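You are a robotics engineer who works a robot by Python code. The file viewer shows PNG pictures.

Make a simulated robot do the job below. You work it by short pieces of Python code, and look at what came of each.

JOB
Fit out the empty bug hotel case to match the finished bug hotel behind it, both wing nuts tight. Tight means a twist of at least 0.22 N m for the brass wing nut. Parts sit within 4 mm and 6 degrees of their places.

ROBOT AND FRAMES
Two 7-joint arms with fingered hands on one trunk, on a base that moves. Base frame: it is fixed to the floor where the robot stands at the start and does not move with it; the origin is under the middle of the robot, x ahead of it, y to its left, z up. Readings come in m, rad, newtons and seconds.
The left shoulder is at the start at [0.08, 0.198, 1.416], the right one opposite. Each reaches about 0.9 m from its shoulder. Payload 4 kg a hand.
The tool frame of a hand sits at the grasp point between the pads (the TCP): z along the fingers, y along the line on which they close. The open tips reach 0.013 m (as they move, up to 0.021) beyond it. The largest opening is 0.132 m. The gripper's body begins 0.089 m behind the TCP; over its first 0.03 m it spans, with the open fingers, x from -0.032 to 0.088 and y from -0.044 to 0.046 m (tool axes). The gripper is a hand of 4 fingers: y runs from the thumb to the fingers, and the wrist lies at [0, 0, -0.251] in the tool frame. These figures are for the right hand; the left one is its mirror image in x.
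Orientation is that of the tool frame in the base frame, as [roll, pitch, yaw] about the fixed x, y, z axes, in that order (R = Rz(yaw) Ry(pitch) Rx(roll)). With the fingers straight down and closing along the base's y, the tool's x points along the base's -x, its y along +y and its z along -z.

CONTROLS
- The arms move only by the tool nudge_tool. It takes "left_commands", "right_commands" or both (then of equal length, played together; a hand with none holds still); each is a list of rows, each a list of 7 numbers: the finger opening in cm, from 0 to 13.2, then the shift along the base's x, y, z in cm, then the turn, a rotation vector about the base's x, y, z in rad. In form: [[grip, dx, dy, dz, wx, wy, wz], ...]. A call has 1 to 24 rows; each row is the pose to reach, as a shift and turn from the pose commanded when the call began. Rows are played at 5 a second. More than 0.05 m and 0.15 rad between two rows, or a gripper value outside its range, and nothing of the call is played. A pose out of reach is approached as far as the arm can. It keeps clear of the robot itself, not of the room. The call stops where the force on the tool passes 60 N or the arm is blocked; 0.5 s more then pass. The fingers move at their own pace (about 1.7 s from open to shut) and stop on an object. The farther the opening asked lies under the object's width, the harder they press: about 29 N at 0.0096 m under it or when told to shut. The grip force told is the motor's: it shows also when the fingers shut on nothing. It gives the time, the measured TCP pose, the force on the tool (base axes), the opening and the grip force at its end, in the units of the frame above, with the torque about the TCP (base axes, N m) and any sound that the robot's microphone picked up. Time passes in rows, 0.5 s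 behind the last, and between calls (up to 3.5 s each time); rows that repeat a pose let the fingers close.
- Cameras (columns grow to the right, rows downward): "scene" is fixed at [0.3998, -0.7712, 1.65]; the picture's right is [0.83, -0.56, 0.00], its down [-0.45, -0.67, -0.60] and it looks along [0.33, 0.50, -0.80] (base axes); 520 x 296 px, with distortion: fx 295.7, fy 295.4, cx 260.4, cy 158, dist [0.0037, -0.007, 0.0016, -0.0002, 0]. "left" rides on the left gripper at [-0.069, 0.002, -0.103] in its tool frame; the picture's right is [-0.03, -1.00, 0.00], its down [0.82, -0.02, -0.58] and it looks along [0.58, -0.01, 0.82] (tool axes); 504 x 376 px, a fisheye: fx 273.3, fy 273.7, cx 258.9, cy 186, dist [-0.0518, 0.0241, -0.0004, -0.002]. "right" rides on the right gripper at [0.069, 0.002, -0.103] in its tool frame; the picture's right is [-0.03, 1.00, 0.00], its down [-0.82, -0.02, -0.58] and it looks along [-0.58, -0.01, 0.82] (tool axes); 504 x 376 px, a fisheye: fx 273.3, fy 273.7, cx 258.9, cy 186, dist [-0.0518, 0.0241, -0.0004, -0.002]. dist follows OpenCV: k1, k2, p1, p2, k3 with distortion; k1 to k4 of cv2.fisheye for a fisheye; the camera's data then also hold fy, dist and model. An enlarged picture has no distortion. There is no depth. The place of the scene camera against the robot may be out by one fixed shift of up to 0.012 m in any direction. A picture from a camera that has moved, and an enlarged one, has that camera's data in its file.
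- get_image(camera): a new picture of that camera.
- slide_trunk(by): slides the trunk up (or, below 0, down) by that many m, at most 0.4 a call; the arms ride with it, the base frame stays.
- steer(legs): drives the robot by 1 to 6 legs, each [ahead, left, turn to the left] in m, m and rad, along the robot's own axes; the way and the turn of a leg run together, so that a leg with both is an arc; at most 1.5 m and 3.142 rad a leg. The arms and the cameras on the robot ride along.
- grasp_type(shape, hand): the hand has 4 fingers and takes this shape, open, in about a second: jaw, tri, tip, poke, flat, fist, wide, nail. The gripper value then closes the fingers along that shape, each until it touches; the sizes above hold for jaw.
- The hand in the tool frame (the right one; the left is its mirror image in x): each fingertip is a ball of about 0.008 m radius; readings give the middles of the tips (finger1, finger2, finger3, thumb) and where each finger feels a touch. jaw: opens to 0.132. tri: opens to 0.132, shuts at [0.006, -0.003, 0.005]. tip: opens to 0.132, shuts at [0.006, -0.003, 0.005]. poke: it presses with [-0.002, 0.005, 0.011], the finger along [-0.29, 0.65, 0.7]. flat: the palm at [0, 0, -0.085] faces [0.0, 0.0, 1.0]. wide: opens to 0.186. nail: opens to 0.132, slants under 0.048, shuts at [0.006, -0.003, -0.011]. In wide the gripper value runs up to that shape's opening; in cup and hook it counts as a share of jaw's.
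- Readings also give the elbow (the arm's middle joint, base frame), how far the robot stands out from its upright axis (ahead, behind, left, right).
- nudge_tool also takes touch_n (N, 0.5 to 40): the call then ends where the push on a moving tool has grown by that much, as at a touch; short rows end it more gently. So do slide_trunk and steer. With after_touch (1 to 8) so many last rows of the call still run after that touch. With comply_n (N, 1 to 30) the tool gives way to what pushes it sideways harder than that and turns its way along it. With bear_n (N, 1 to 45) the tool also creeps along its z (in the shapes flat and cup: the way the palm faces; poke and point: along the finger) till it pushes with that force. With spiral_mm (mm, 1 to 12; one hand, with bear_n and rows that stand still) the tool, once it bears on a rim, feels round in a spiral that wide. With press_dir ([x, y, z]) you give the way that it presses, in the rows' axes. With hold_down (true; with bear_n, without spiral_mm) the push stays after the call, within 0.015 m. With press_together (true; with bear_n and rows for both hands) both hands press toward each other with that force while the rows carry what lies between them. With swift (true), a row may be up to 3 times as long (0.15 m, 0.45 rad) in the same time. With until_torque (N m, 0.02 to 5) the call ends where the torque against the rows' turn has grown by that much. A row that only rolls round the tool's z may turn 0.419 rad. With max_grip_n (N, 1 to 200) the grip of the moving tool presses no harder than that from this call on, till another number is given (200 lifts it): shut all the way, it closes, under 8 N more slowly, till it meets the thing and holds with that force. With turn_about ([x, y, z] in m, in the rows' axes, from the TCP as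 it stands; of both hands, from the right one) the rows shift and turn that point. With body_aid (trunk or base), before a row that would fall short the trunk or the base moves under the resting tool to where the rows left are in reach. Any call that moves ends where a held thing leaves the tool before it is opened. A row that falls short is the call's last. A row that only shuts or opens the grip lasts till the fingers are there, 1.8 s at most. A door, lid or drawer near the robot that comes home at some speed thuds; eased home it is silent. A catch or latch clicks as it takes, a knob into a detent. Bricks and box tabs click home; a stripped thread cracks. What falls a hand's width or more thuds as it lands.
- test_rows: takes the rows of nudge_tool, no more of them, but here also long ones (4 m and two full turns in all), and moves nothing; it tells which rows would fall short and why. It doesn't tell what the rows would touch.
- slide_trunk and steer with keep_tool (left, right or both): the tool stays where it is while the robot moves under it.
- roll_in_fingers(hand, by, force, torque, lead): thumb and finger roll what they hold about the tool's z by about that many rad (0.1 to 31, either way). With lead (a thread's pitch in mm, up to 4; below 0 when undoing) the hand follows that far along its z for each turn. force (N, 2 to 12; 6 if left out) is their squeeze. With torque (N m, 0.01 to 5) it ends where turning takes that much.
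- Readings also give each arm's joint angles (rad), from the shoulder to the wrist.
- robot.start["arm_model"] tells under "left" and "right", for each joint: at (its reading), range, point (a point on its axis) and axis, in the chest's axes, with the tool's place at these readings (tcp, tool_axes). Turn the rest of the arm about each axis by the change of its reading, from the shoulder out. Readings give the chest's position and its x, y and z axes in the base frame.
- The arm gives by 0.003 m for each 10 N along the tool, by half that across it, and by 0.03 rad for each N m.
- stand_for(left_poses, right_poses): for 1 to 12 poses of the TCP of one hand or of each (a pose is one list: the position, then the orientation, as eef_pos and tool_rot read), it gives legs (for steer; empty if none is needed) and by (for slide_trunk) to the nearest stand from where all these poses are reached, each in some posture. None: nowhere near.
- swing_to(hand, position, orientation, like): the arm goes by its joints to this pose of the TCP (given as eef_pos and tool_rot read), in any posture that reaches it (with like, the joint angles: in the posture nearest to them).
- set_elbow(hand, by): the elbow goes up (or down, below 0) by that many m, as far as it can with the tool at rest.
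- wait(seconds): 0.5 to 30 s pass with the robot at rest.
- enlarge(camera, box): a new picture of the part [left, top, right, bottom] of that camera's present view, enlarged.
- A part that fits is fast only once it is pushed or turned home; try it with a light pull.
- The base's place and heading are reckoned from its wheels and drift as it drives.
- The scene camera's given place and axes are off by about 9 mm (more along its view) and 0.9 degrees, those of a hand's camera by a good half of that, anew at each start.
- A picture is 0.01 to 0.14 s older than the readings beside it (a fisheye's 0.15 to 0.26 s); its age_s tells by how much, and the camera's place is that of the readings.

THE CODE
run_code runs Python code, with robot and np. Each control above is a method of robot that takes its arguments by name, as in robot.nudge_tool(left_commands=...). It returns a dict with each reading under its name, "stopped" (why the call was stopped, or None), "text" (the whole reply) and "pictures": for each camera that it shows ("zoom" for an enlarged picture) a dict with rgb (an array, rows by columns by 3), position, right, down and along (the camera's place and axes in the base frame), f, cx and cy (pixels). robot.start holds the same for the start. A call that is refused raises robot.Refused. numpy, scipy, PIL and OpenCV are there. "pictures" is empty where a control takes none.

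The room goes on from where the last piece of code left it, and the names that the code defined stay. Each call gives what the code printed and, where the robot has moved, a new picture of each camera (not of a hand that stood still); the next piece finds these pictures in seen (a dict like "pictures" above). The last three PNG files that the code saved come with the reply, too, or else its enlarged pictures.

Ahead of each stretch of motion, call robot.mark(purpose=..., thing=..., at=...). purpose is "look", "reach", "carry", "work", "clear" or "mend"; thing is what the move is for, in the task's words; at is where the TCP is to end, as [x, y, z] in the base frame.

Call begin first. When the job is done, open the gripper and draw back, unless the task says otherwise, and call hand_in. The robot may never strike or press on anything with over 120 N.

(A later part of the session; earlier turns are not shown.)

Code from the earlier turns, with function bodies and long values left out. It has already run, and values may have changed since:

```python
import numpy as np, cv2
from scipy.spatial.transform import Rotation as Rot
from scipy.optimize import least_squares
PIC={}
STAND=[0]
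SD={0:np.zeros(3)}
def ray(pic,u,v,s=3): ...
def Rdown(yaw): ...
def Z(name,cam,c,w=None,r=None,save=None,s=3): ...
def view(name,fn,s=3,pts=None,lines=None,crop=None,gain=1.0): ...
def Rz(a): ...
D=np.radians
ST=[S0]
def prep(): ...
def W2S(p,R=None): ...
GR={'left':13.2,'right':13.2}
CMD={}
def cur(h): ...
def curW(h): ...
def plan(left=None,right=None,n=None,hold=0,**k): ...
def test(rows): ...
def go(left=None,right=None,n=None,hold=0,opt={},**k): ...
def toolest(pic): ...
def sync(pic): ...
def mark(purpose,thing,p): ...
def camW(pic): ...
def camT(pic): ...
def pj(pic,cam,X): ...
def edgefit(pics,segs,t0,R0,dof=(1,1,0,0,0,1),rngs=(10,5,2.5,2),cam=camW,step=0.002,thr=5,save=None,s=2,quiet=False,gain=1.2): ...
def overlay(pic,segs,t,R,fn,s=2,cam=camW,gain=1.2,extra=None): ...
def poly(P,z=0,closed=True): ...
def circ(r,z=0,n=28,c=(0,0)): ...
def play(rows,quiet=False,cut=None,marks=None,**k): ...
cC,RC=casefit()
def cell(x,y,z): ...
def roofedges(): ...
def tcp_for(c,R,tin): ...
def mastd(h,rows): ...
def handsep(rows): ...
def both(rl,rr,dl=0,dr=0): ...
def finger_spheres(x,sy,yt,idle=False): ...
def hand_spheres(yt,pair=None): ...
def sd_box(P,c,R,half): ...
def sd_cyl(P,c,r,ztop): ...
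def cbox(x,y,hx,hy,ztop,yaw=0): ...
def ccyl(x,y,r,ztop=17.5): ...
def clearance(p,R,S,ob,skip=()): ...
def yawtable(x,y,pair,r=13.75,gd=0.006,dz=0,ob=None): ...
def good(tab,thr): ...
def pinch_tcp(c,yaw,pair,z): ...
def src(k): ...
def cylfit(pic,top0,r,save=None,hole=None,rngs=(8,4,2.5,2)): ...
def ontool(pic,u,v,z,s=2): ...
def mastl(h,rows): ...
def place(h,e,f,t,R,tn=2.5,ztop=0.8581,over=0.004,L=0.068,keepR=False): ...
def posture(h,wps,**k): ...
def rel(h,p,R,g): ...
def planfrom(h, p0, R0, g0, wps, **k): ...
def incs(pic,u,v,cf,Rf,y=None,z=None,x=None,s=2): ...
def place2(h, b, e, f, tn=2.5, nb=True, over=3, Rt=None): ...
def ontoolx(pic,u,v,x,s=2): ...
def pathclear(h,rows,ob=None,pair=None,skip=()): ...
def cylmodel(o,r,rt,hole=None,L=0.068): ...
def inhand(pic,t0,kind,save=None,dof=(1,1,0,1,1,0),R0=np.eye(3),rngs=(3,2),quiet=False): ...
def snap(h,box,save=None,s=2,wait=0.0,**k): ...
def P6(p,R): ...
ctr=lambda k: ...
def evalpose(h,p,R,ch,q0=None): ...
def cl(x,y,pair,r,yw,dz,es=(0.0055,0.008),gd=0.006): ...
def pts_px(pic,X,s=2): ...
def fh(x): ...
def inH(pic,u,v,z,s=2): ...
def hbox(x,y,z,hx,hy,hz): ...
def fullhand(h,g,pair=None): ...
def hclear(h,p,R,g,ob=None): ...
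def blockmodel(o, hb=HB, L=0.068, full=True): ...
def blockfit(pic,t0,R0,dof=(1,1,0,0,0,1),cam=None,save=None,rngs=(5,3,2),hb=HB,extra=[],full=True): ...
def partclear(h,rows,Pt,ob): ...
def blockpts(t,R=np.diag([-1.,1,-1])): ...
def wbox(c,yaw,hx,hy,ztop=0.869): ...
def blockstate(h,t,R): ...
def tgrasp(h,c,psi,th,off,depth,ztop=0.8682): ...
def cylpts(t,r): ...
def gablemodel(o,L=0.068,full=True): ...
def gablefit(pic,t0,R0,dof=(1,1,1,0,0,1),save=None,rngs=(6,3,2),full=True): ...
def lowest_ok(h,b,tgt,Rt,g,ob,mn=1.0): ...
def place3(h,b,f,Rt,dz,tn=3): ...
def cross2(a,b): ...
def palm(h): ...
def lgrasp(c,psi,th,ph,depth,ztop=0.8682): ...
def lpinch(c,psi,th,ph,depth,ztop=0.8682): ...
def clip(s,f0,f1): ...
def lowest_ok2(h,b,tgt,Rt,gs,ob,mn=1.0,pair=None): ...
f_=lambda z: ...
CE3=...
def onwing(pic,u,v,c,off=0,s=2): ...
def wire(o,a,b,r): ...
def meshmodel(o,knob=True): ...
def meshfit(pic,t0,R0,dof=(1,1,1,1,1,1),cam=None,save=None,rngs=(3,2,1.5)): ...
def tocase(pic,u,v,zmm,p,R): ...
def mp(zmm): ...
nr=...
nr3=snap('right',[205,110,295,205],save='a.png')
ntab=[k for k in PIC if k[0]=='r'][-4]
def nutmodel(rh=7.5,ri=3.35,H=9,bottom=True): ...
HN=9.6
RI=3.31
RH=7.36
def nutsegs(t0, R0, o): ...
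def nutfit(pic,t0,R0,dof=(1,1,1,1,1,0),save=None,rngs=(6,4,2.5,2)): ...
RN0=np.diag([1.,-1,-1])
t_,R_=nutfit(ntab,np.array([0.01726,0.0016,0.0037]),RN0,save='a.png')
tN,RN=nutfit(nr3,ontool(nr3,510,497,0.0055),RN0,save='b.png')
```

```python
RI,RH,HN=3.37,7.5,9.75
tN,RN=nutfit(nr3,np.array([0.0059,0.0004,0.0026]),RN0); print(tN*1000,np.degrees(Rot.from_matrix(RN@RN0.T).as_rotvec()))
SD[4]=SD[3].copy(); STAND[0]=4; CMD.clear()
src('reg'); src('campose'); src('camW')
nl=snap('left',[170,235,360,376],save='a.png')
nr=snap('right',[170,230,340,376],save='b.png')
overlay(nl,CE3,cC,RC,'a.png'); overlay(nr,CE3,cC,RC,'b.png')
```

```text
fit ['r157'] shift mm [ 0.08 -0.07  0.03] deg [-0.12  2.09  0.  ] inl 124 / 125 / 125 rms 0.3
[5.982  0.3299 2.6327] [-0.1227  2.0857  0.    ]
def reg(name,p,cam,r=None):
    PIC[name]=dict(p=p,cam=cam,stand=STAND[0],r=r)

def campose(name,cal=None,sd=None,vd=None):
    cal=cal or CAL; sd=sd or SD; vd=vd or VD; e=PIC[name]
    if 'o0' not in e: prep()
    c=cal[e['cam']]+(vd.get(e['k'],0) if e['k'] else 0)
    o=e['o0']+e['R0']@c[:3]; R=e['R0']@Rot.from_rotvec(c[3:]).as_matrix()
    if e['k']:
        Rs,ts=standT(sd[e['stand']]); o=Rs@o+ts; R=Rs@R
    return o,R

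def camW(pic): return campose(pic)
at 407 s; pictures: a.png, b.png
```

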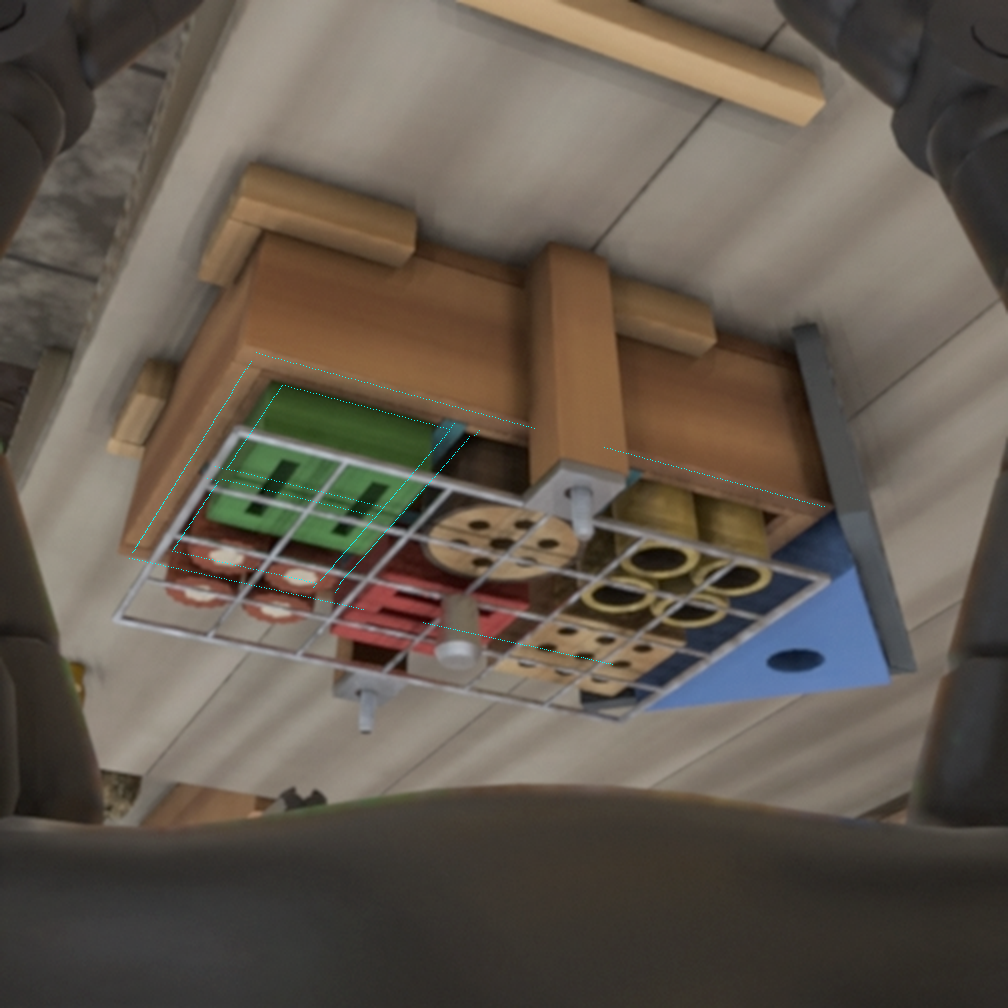

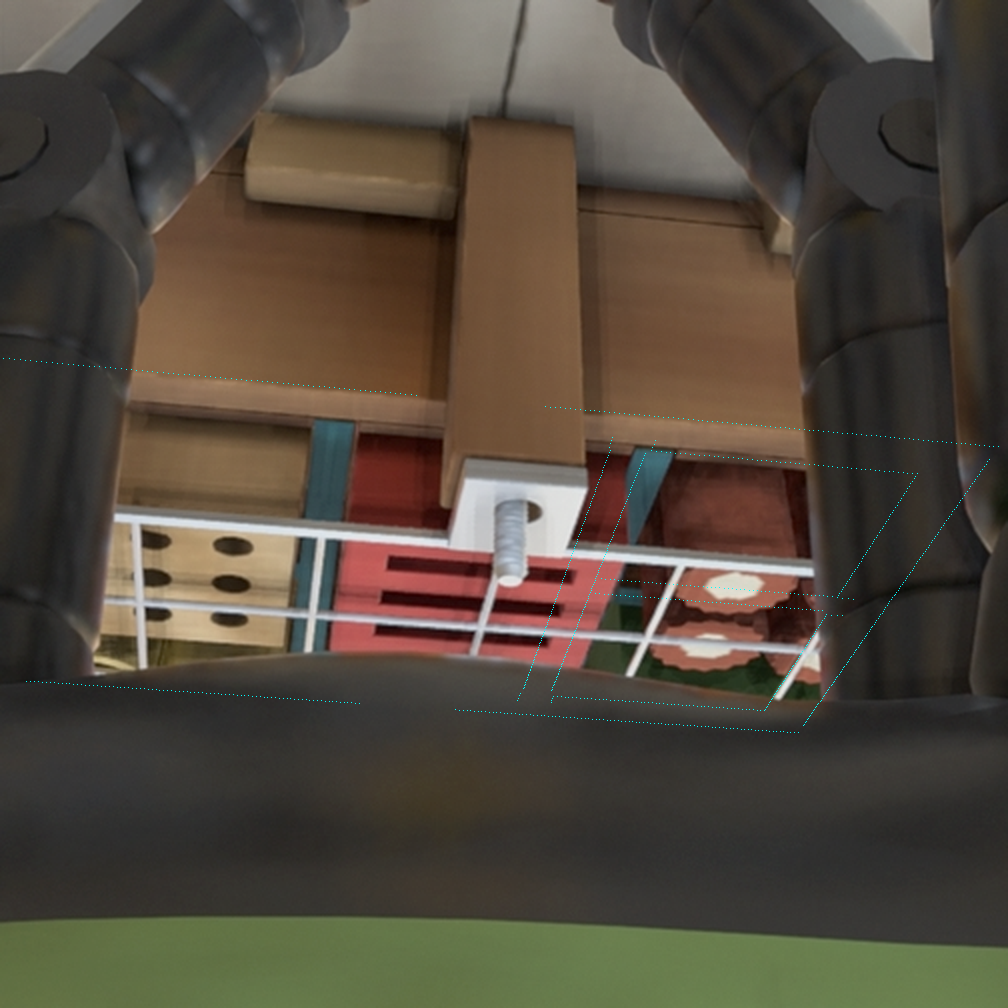

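```python
SL=cell(0,85.6,0.8941); SR=cell(0,-85.6,0.8941)
obs=[(nl,582,533,SL),(nl,365,731,SR),(nr,510,580,SR)]
def f(x):
    SD[4]=SD[3]+x*[1,1,1]; out=[]
    for pic,u,v,P in obs:
        o,d=ray(pic,u,v,2); e=(P-o)-d*((P-o)@d)/(d@d); out+=list(e*1000)
    return out+[x[2]*200]
so=least_squares(f,np.zeros(3),x_scale=0.001); print(so.x,np.round(f(so.x),1)); print(SD[4])
pr,Rr=curW('right'); print(pr)
def nutpose(S,psi,h,off=0.0):
    # TCP pose that puts the centre of the nut's underside h above stud top S, off metres back along the tool's x
    R=Rdown(D(psi)); b=tN+RN@[0,0,-HN/1000]
    return S+[0,0,h]-R@(b+[off,0,0]),R
ph,Rh=nutpose(SL,240,0.013,0.022); print(ph)
wps=[(pr+[0,0.03,0.035],Rdown(D(115)),0.0),(np.array([0.715,-0.24,0.94]),Rdown(D(170)),0.0),(ph+[0,-0.02,0.012],Rdown(D(235)),0.0),(ph,Rh,0.0,0.015)]
rows=plan(right=wps,w=0.145); print(len(rows['right']),test(rows)); print(mastl('right',rows['right'])); print(pathclear('right',rows['right']))
print(handsep(both([[GR['left'],0,0,0,0,0,0]],rows['right'])))
```

```text
[ 0.0051 -0.0027  0.    ] [-0.   0.  -0.1 -0.   0.3 -0.8  0.  -0.3 -0.7  0. ]
[-0.0002 -0.0018 -0.007 ]
[ 0.7318 -0.4042  0.8892]
[ 0.7117 -0.0968  0.9195]
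20 every row is in reach
right fingertips at the last pose, as now bent (base frame): [[0.728, -0.083, 0.915], [0.707, -0.112, 0.914], [0.698, -0.107, 0.914], [0.715, -0.075, 0.915]]
[0.226, 0.226, 0.226, 0.225, 0.223, 0.223, 0.223, 0.223, 0.225, 0.227, 0.23, 0.233, 0.237, 0.24, 0.244, 0.248, 0.252, 0.256, 0.259, 0.261]
[(119, 'postR'), (110, 'postR'), (98, 'postR'), (83, 'postR'), (68, 'postR'), (51, 'studR'), (38, 'studR'), (29, 'studR'), (28, 'studR'), (30, 'studR'), (32, 'studR'), (38, 'studR'), (45, 'red'), (44, 'red'), (43, 'log'), (42, 'log'), (35, 'studL'), (22, 'studL'), (13, 'studL'), (10, 'studL')]
[583, 572, 558, 540, 520, 499, 479, 459, 439, 420, 405, 389, 374, 357, 336, 316, 296, 279, 267, 263]
at 407 s; pictures: scene
```

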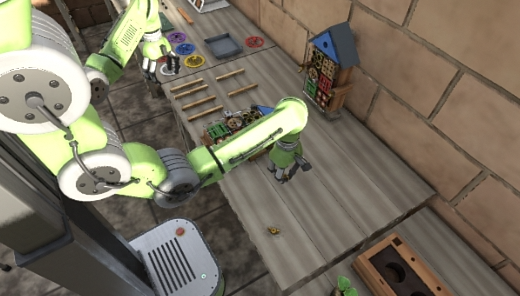

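```python
mark('carry','wing nut',ph)
r=play(rows)
nr=snap('right',[195,60,305,205],save='a.png',wait=1)
nl=snap('left',[255,285,315,330],save='b.png')
print(r['right_fingertips'],r['right_touch'])
```

```text
right meas-cmd mm [ 1.1  1.4 -0.6] deg [-0.18  0.27 -0.24]
t 411.9 stopped: None
right [ 0.7123 -0.0935  0.9189] rpy [-179.9    0.3   60.2] F [0.3, -0.3, 0.5] T [-0.01, 0.0, -0.03] w 0.0014 gf 9.6 q [-0.67  0.22  0.56  0.89  2.44  2.07 -2.65]
["right joints allow a turn about the tool's z of: [5.585, -0.349]", 'stops so far: 1']
[[0.0173, 0.0083, 0.0031], [-0.0189, 0.0043, 0.005], [-0.0177, -0.0066, 0.0048], [0.018, -0.0065, 0.0044]] [[0.0191, 0.0031, 0.0025], None, None, [0.0176, -0.0008, 0.0034]]
at 412 s; pictures: scene, right, a.png, b.png
```

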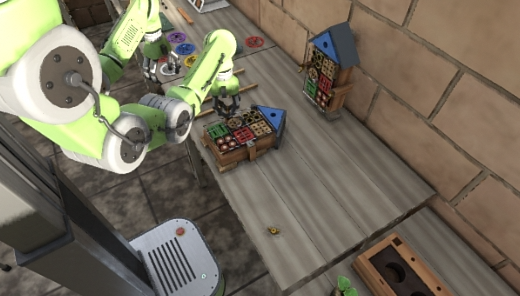

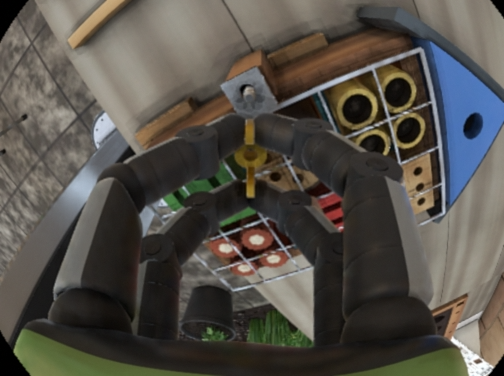

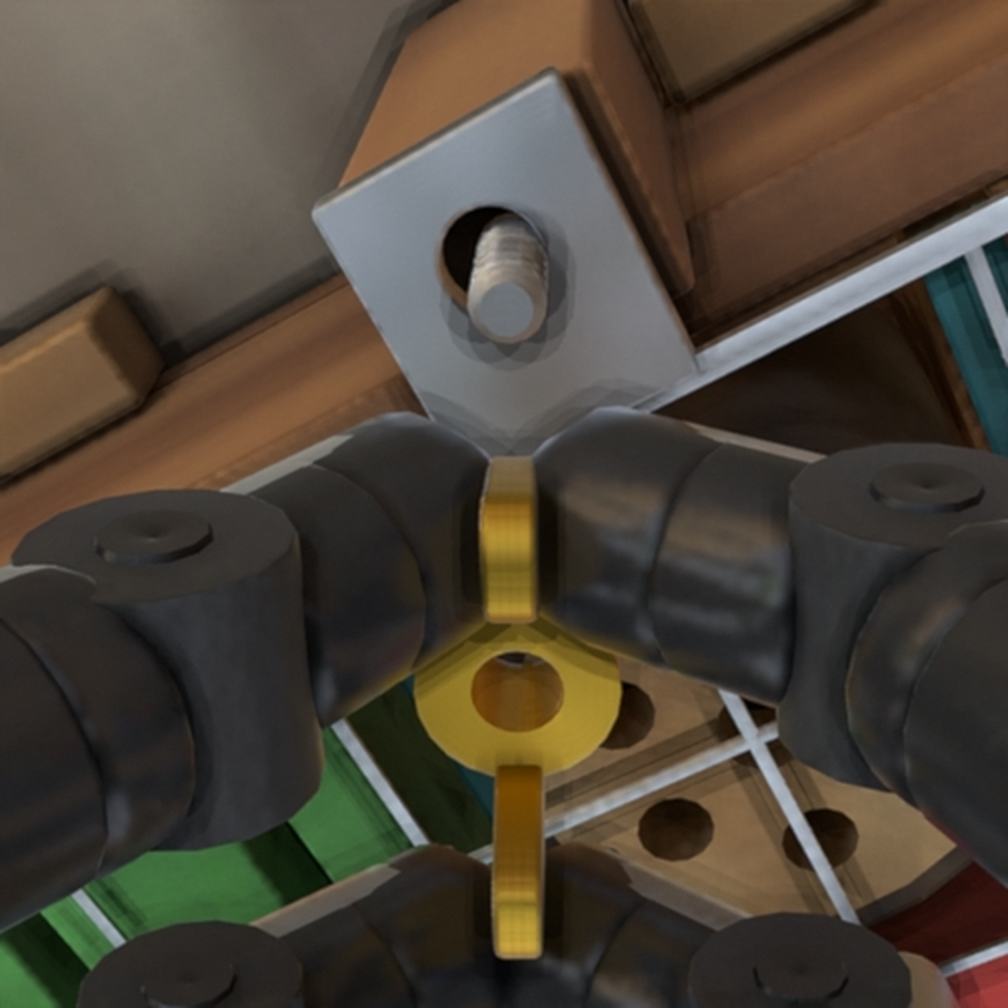

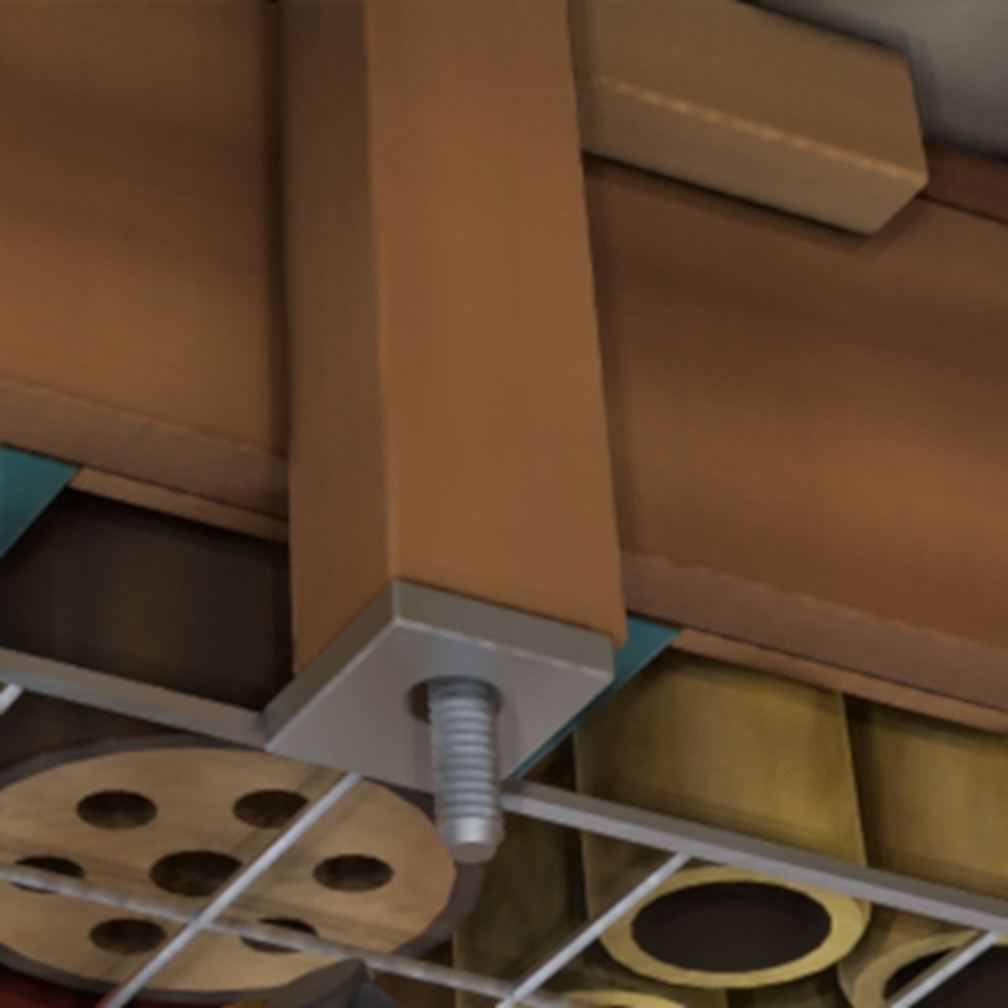

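```python
nq=snap('right',[220,125,280,185],save='a.png')
tN,RN=nutfit(nq,tN,RN); print(tN*1000,np.degrees(Rot.from_matrix(RN@RN0.T).as_rotvec()))
sync(nr); pr,Rr=curW('right'); print(pr)
for z in(0.036,0.038,0.040): print(z,np.linalg.norm(ontool(nr,314,209,z)-ontool(nr,556,70,z))*1000)
for z in(0.024,0.025,0.026): s=ontool(nr,507,309,z); print(z,s*1000,pr+Rr@s)
nf=snap('right',[100,20,460,300])
keep=CMD['right']
Rm0=RC@Rz(np.pi)
segs=meshmodel(Rm0.T@(camW(nf)[0]-cell(-1,0,0.8811)),knob=False)
t_,R_=edgefit(nf,segs,cell(-1,0,0.8811),Rm0,dof=(1,1,1,0,0,1),rngs=(6,4,2,1.5),save='b.png',step=0.0015); print(t_, RC.T@(t_-cC)*1000)
nl2=snap('left',[255,315,315,360],save='c.png')
```

```text
fit ['r163'] shift mm [ 0.2   0.33 -0.26] deg [-0.04  0.3   0.  ] inl 124 / 125 / 125 rms 0.36
[6.1853 0.6556 2.3719] [-0.1658  2.387  -0.0005]
sync right est-meas [-0.2 -0.7 -0.7] [0.09 0.01 0.04]
[ 0.7126 -0.0962  0.9182]
0.036 21.818623336301297
0.038 22.12380901787703
0.04 22.42899469945277
0.024 [27.0049  0.0556 24.    ] [ 0.7262 -0.0729  0.8941]
0.025 [26.7033  0.0098 25.    ] [ 0.726  -0.0731  0.8931]
0.026 [26.4017 -0.036  26.    ] [ 0.7258 -0.0734  0.8921]
fit ['r164'] shift mm [-0.18  0.27  2.32] deg [ 0.    0.   -0.16] inl 1310 / 1486 / 2520 rms 0.4
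[ 0.7198 -0.1575  0.8834] [-1.1947  0.256  25.3022]
at 412 s; pictures: a.png, b.png, c.png
```

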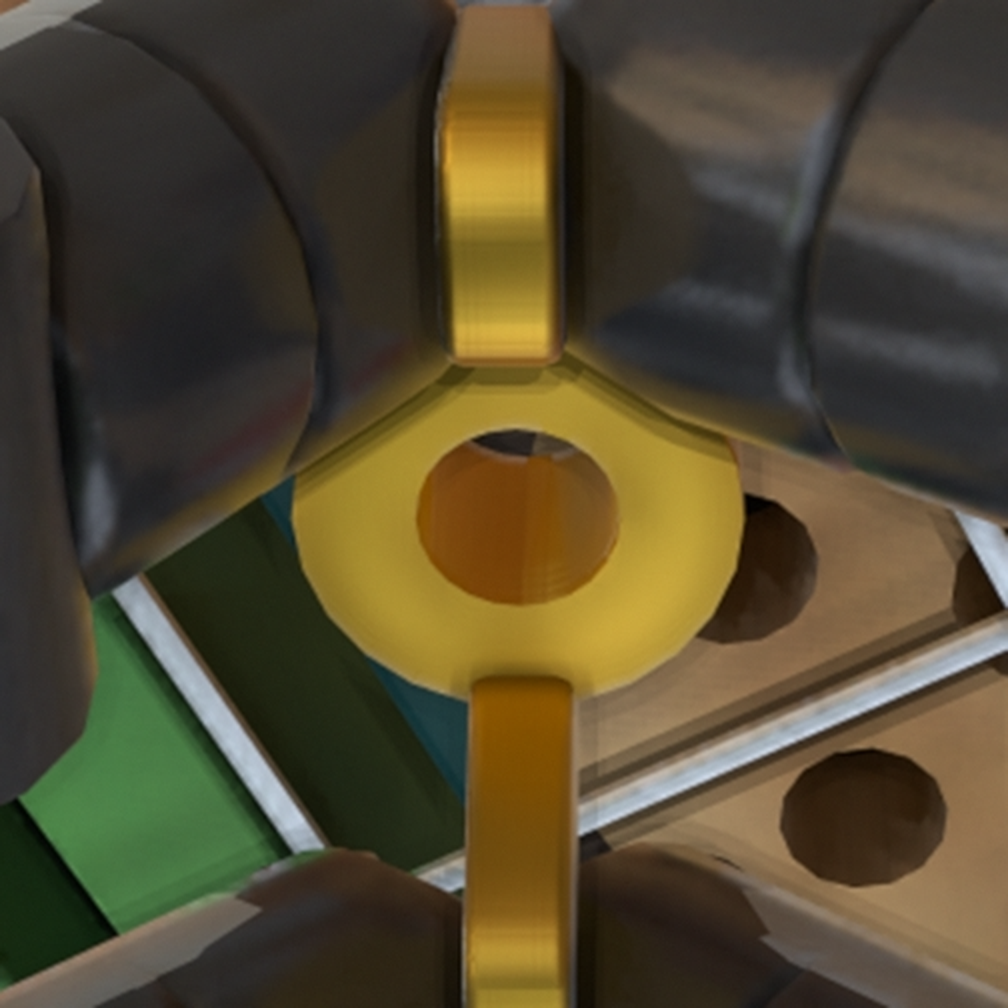

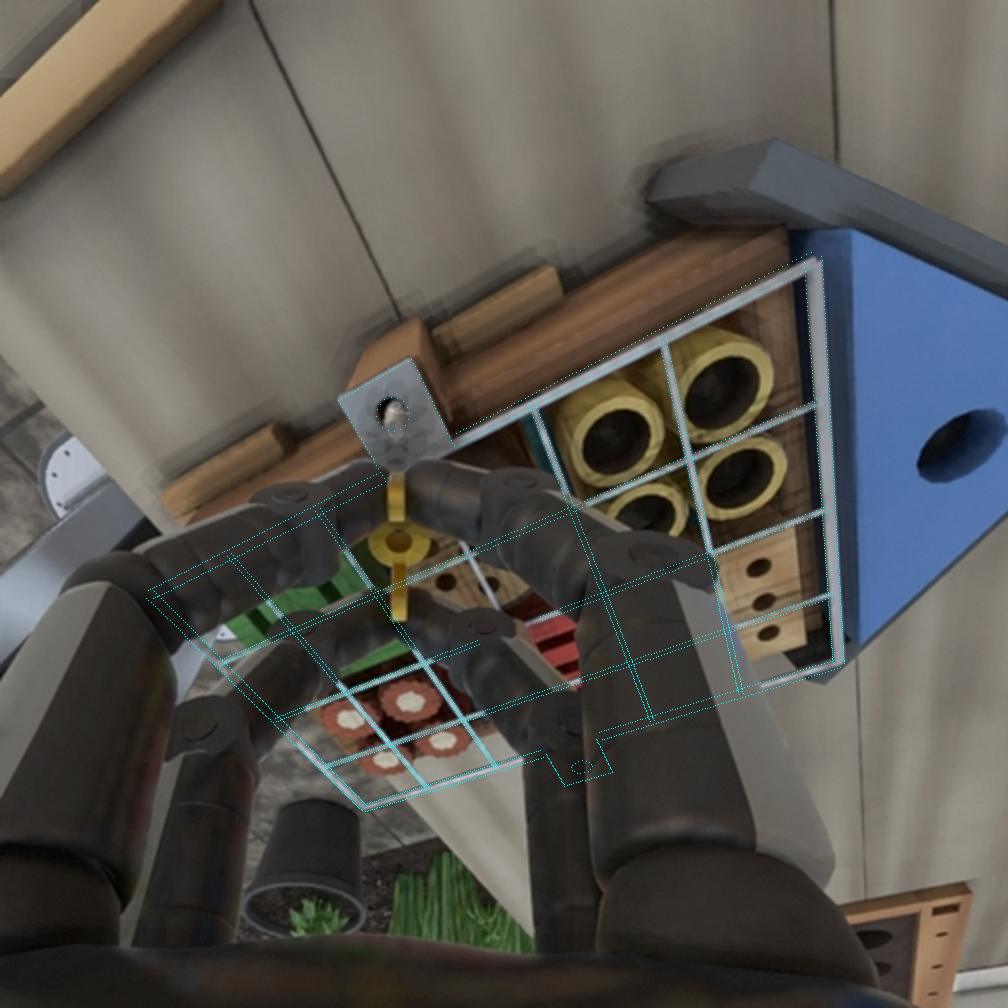

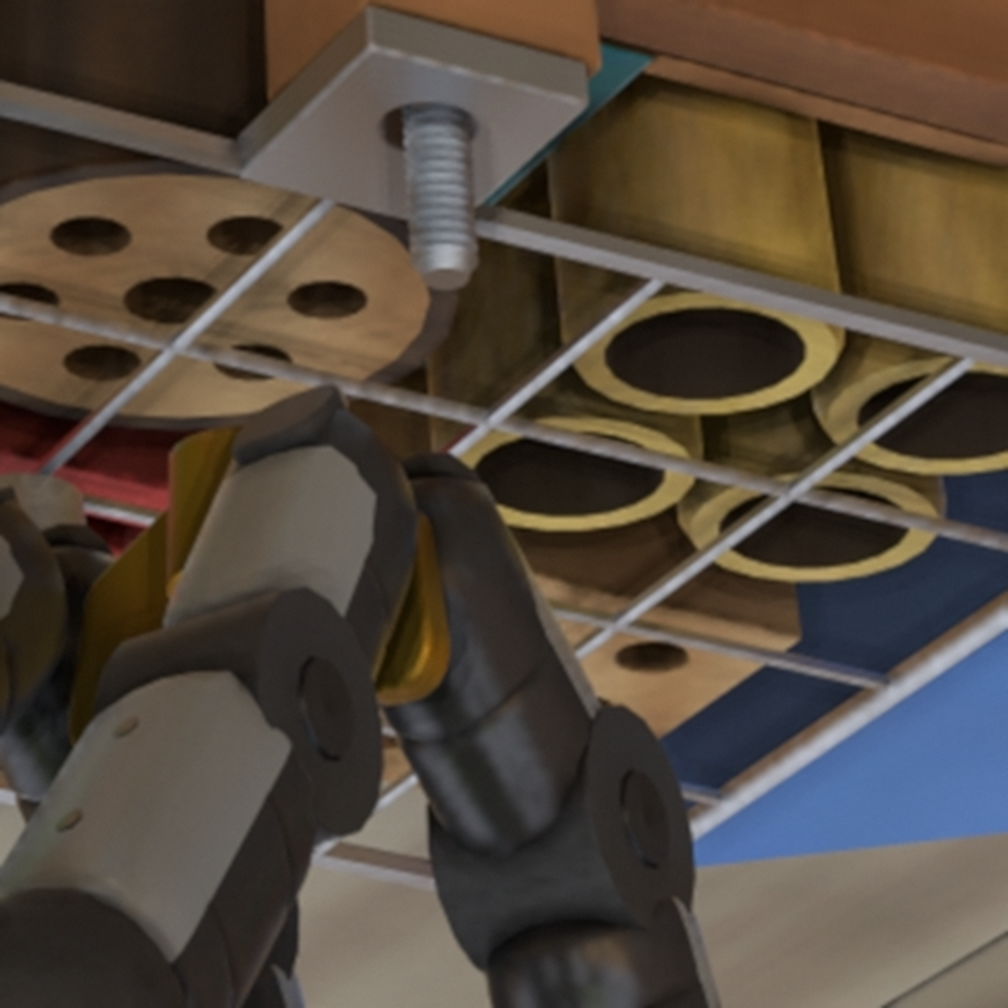

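```python
SLm=pr+Rr@ontool(nr,507,309,0.0235); print(SLm)
RNc=Rot.from_rotvec([0,D(1.6),0]).as_matrix()@RN0   # tilt less the fit's bias
def nutpose(S,psi,h,off=0.0):
    R=Rdown(D(psi))@RN0@RNc.T; b=tN+RNc@[0,0,-HN/1000]
    return S+[0,0,h]-R@(b+[off,0,0]),R
ph,Rh=nutpose(SLm,240,0.002); pm,_=nutpose(SLm,240,0.007,0.004)
mark('carry','wing nut',ph)
r=go(right=[(pm,Rh,0.0,0.008),(ph,Rh,0.0,0.003)],smooth=0.4)
nq=snap('right',[220,125,280,185],save='a.png',wait=1)
nl2=snap('left',[255,305,315,350],save='b.png')
Z('s1','scene',(226,112),40,r=ST[0]); prep(); view('s1','c.png',2)
```

```text
[ 0.7263 -0.0728  0.8946]
right meas-cmd mm [-1.3 -0.7  0.4] deg [-0.03 -0.16  0.28]
t 413.4 stopped: None
right [ 0.7207 -0.0764  0.9093] rpy [179.9   1.5  60.7] F [0.6, 0.1, 0.5] T [0.01, 0.0, -0.04] w 0.0014 gf 10.1 q [-0.69  0.36  0.47  0.78  2.47  2.   -2.6 ]
["right joints allow a turn about the tool's z of: [5.585, -0.349]", 'stops so far: 1']
at 413 s; pictures: scene, right, a.png, b.png, c.png
```

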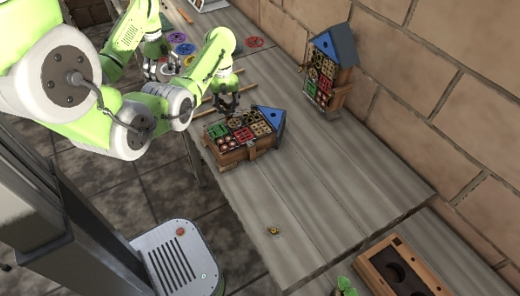

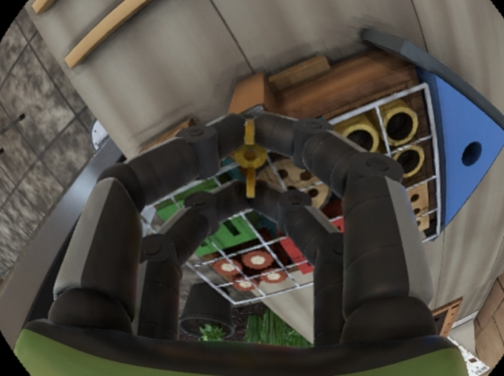

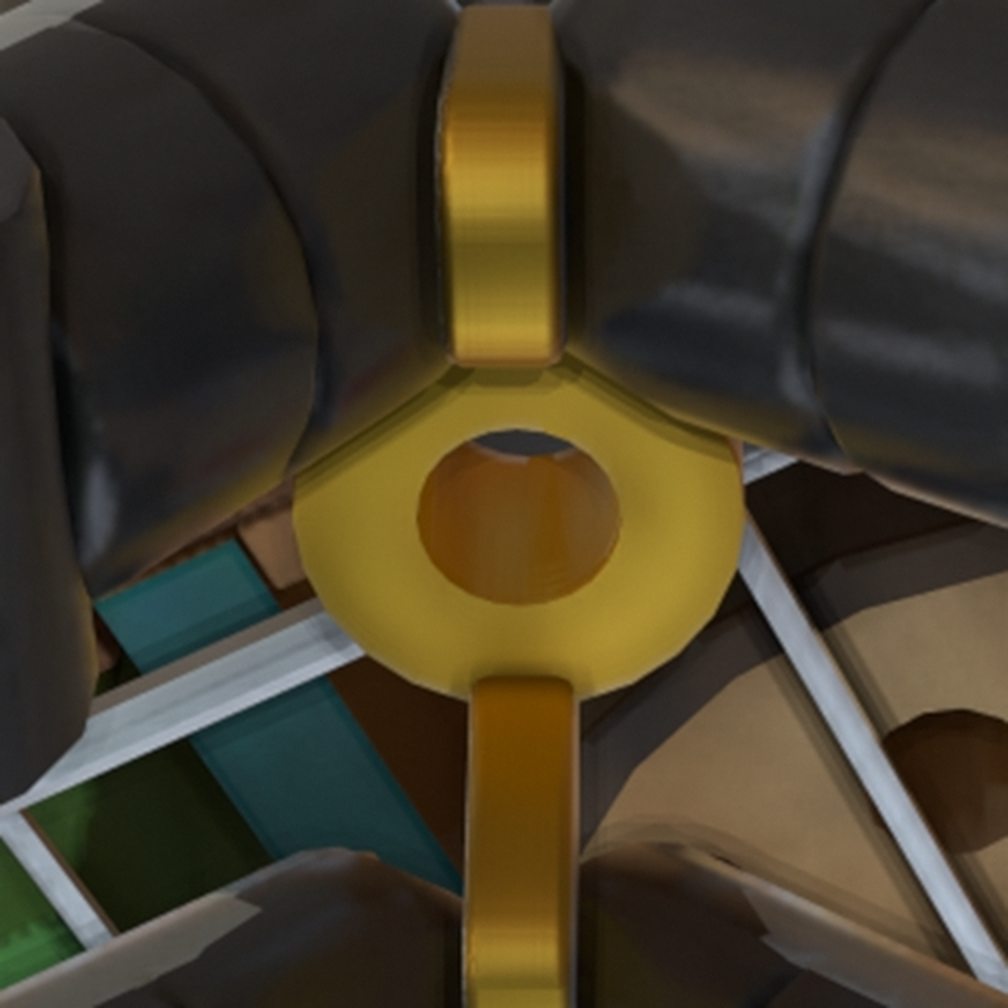

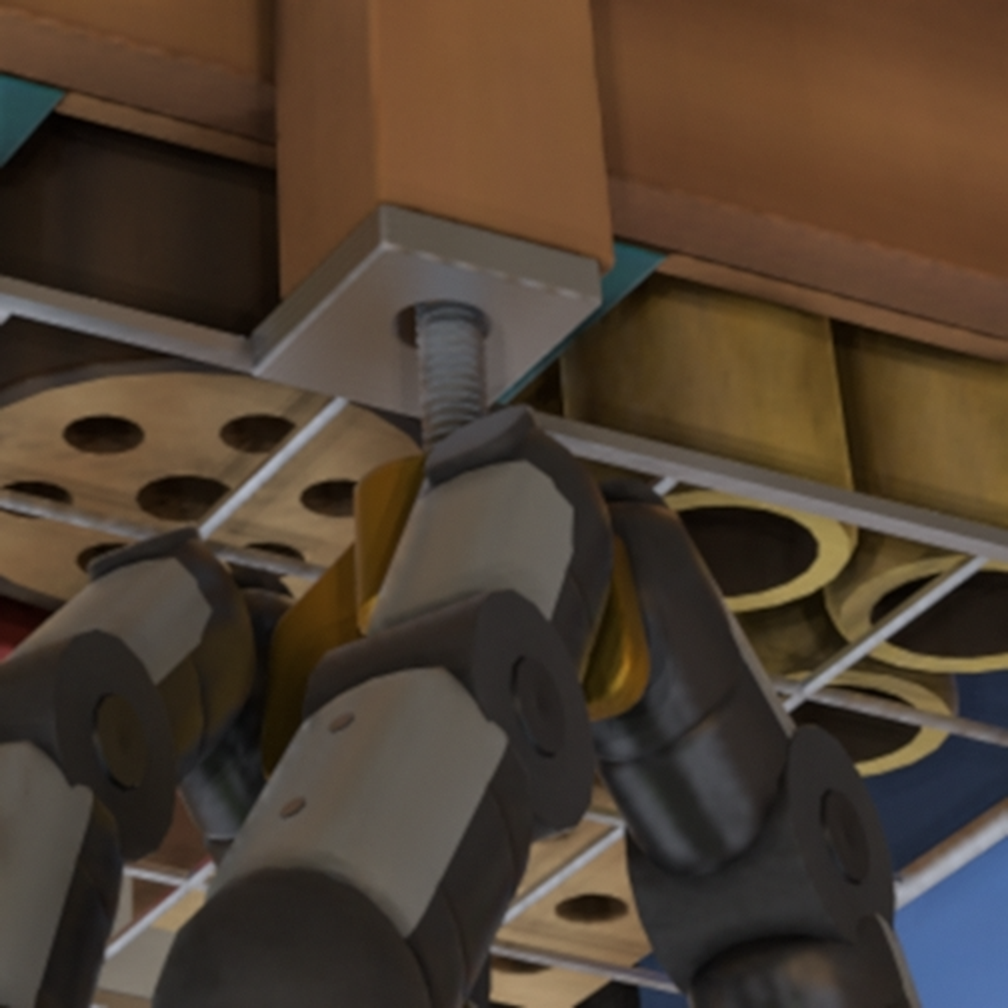

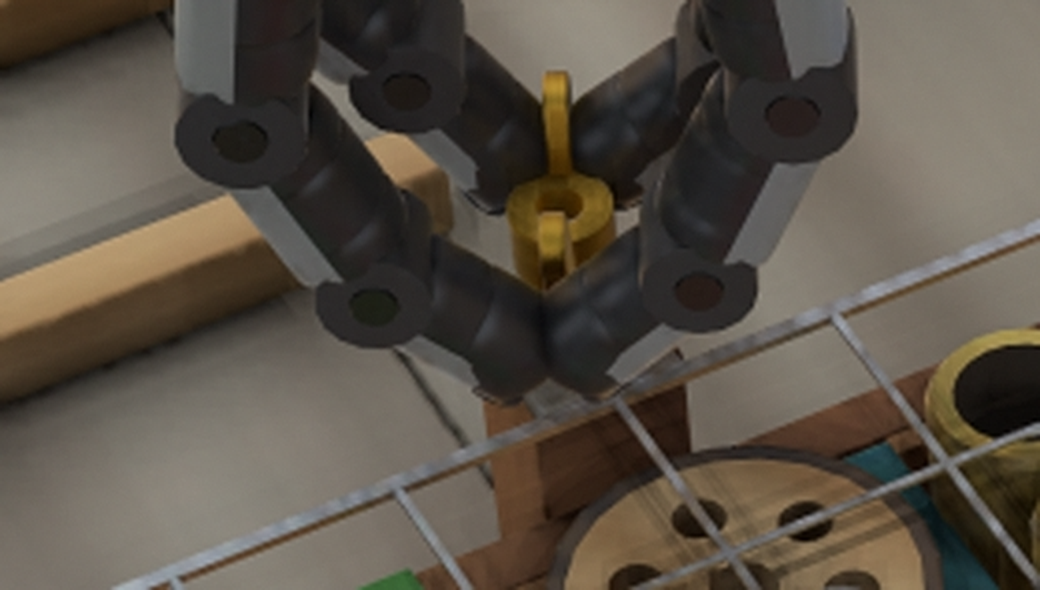

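```python
tMw,RMw=t_,R_      # mesh pose in the frame in which SLm was measured
def byMesh(pic,save=None,dof=(1,1,1,0,0,1),rngs=(6,4,2,1.5)):
    segs=meshmodel(RMw.T@(camW(pic)[0]-tMw),knob=False)
    c,R=edgefit(pic,segs,tMw,RMw,dof=dof,rngs=rngs,save=save,step=0.0015)
    pt,Rt=toolest(pic); dR=RMw@R.T; return tMw+dR@(pt-c),dR@Rt
nf=snap('right',[100,20,460,300])
p2,R2=byMesh(nf,save='a.png'); print(p2,ph,toolest(nf)[0])
b=tN+RNc@[0,0,-HN/1000]
print('stud - nut bottom, world',(SLm-(p2+R2@b))*1000,'tool',(R2.T@(SLm-p2)-b)*1000)
o,d=ray(nl2,357,520,2); nb=p2+R2@b
for nm,P in(('stud',SLm),('nut',nb)): print(nm,pj(nl2,camW(nl2),P[None])[0]*2)
```

```text
fit ['r168'] shift mm [ 0.66  0.23 -0.9 ] deg [0.   0.   0.05] inl 1321 / 1433 / 2520 rms 0.45
[ 0.7214 -0.0785  0.91  ] [ 0.7226 -0.0777  0.9089] [ 0.722  -0.0782  0.9091]
stud - nut bottom, world [ 1.1564  0.7382 -3.1714] tool [1.3006 0.6258 3.1396]
stud [[437.2927 479.4766]]
nut [[423.4537 519.9048]]
at 413 s; pictures: a.png
```

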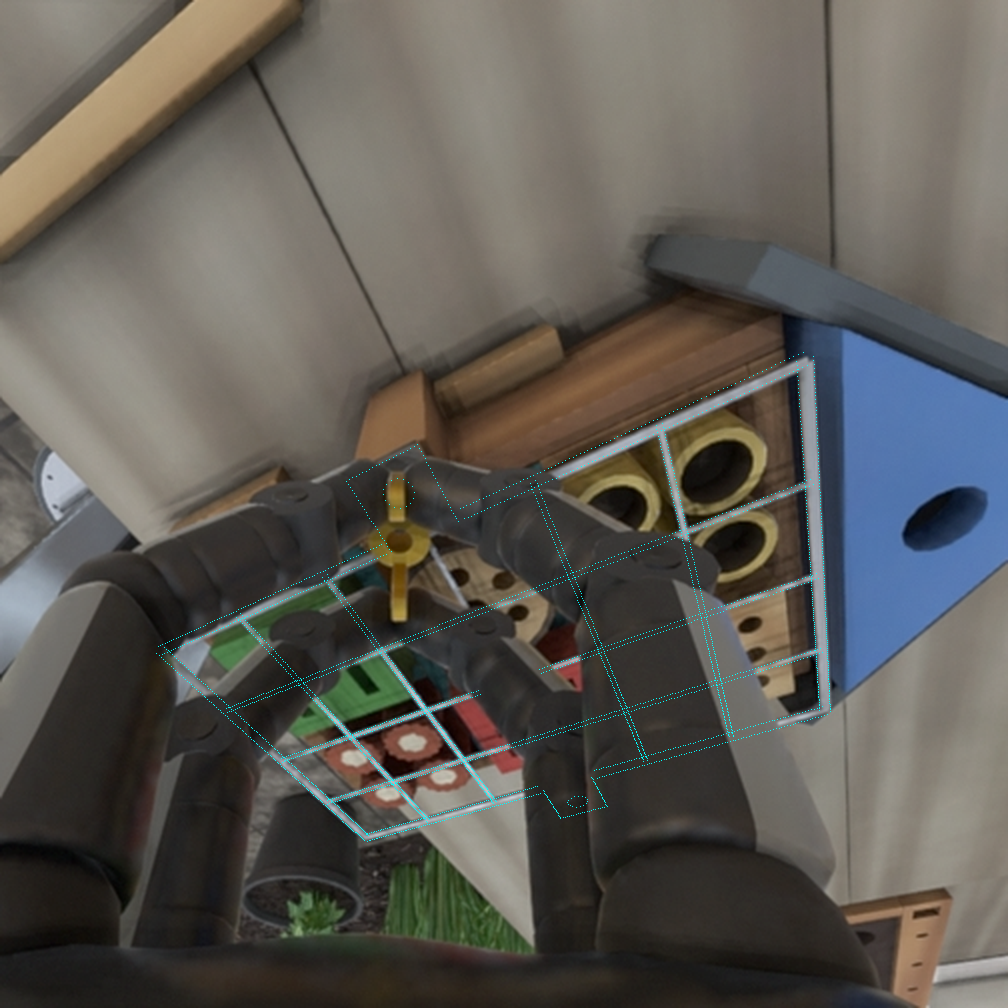

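```python
CMD['right']=W2S(p2,R2)
p_,_=nutpose(SLm,240,0.0); R_=R2
p_=SLm-R2@b
mark('carry','wing nut',p_-[0,0,0.003])
rows=[rel('right',p_+[0,0,h/1000],R2,0.0) for h in (2.4,1.6,0.6,-0.5,-1.6,-2.8,-4,-5.2,-6.5,-8,-9.5)]
r=play({'right':rows},touch_n=2)
nq=snap('right',[220,125,280,185],save='a.png',wait=1)
nl2=snap('left',[255,305,315,350],save='b.png')
nf=snap('right',[100,20,460,300]); p2,R2=byMesh(nf)
t2,Rn2=nutfit(nq,tN,RN); print(t2*1000,np.degrees(Rot.from_matrix(Rn2@RN0.T).as_rotvec()))
print('stud - nut bottom',(SLm-(p2+R2@(t2+Rn2@[0,0,-HN/1000])))*1000, r['right_touch'])
```

```text
right meas-cmd mm [2.  0.5 4.1] deg [0.11 0.1  0.02]
t 416.0 stopped: stopped in row 10 (right hand): the force on the tool changed by as much as was asked; the commanded pose now lies on the row's line, as far along as the tool got
right [ 0.724  -0.0752  0.9014] rpy [180.    1.5  60.6] F [-2.6, -1.5, 0.7] T [0.02, 0.0, 0.04] w 0.0001 gf 8.1 q [-0.69  0.38  0.44  0.76  2.49  1.96 -2.57]
["right joints allow a turn about the tool's z of: [5.585, -0.524]", 'stops so far: 1', "stopped in row 10 (right hand): the force on the tool changed by as much as was asked; the commanded pose now lies on the row's line, as far along as the tool got"]
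fit ['r171'] shift mm [ 0.48 -0.78  0.01] deg [0.   0.   0.14] inl 1303 / 1391 / 2520 rms 0.45
fit ['r169'] shift mm [-0.74 -0.44  0.49] deg [ 0.42 -0.83  0.  ] inl 118 / 123 / 125 rms 0.37
[5.4434 0.2147 2.8638] [0.2524 1.5608 0.0071]
stud - nut bottom [-0.3575 -0.3936  6.456 ] [[0.0188, 0.0037, 0.0033], None, None, [0.0177, -0.0009, 0.0039]]
at 416 s; pictures: scene, right, a.png, b.png
```

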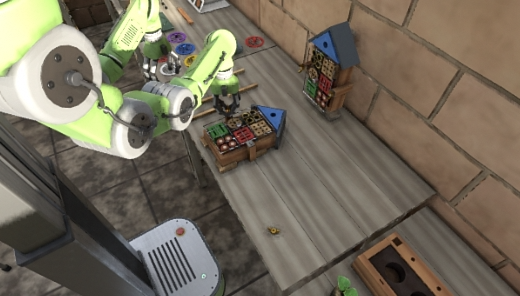

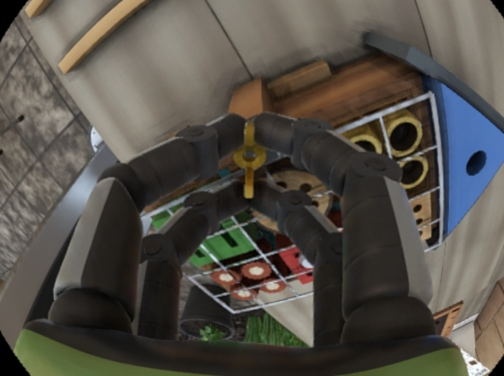

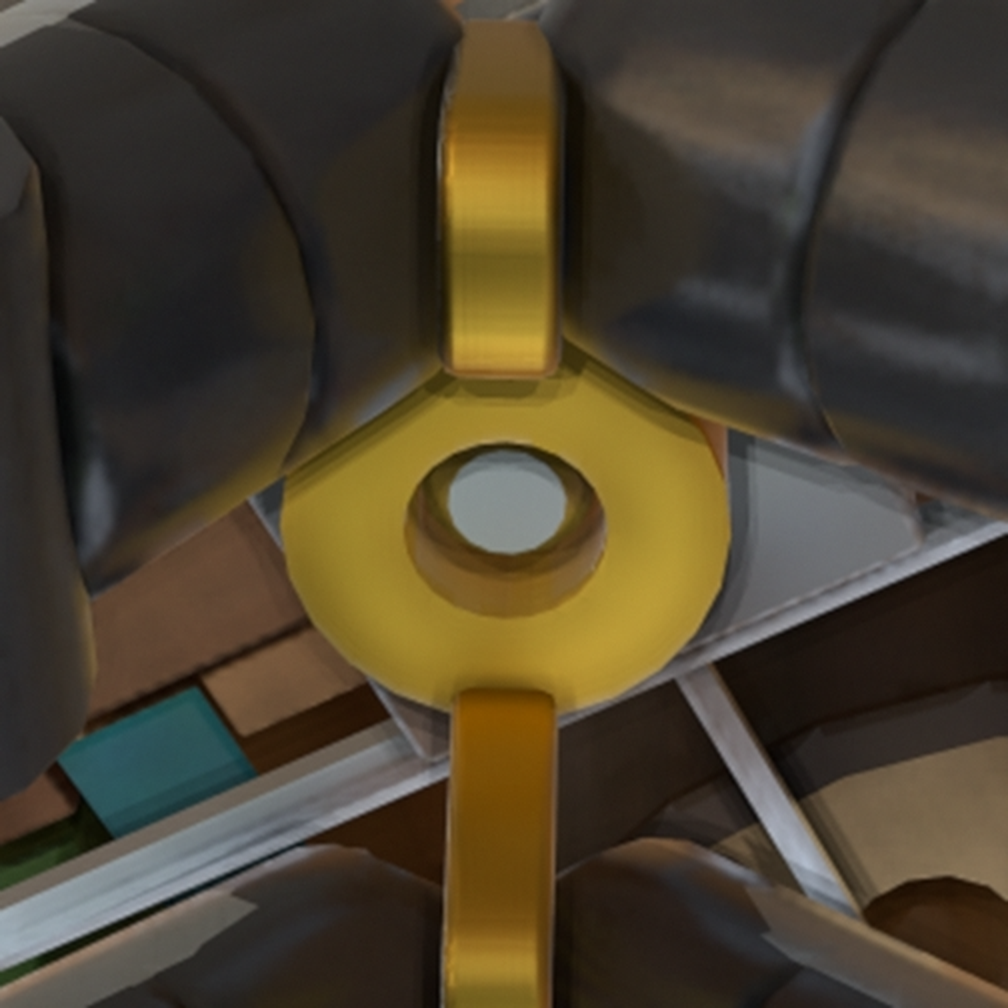

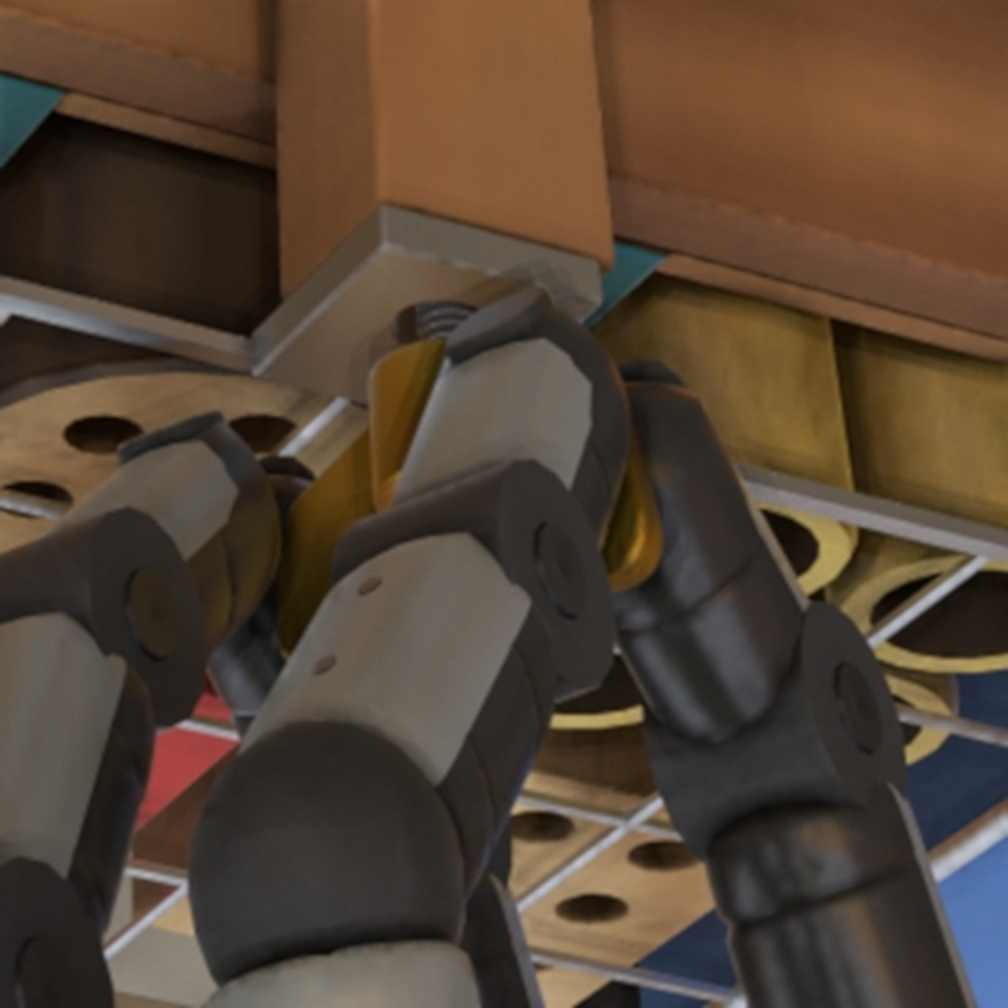

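```python
tN,RN=t2,Rn2
def orbit(h,axis_pt,angs,g,shift=(0,0,0),dz=None):
    # rows turning the tool about the vertical through axis_pt (world, with the tool at its present command)
    p0,R0=curW(h); out=[]
    for i,a in enumerate(angs):
        Q=Rz(a); p=axis_pt+Q@(p0-axis_pt)+np.array(shift)*min(1,(i+1)/2)+[0,0,0 if dz is None else dz[i]]
        gi=g[i] if hasattr(g,'__len__') else g
        p1,_=W2S(p,Q@R0); out.append([gi]+list((p1-cur(h)[0])*100)+[0,0,float(a)])
    return out
CMD.pop('right',None); pr,Rr=curW('right')
ax=pr+Rr@(tN+RN@[0,0,-0.006])
angs=-np.minimum(np.cumsum([0.05,0.1]+[0.148]*22),9)
rows=orbit('right',ax,angs,0.0,shift=(-0.0005,-0.0003,0))
mark('work','wing nut',pr)
z0=pr[2]
try:
    r=play({'right':rows},bear_n=3,until_torque=0.15)
except robot.Refused as e: print('refused',e)
nq=snap('right',[220,125,280,185],save='a.png',wait=1)
nl2=snap('left',[255,305,315,350],save='b.png')
print(r['right_touch'],r['right_fingertips'])
```

```text
right meas-cmd mm [ 1.4 -0.5 -2.3] deg [-0.13  0.03 -0.29]
t 421.4 stopped: None
right [ 0.7316 -0.0677  0.8991] rpy [-180.     1.4 -134.9] F [2.9, -1.7, 3.6] T [-0.06, 0.03, 0.06] w 0.0002 gf 14.3 q [-0.69  0.47  0.18  0.98  2.5   1.96  0.83]
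["right joints allow a turn about the tool's z of: [2.094, -3.84]", 'stops so far: 1']
[[0.0184, 0.002, 0.0043], None, None, [0.0176, -0.0008, 0.0043]] [[0.0182, 0.0077, 0.0039], [-0.0179, 0.0042, 0.0062], [-0.0184, -0.0053, 0.0058], [0.0174, -0.0061, 0.0038]]
at 421 s; pictures: scene, right, a.png, b.png
```

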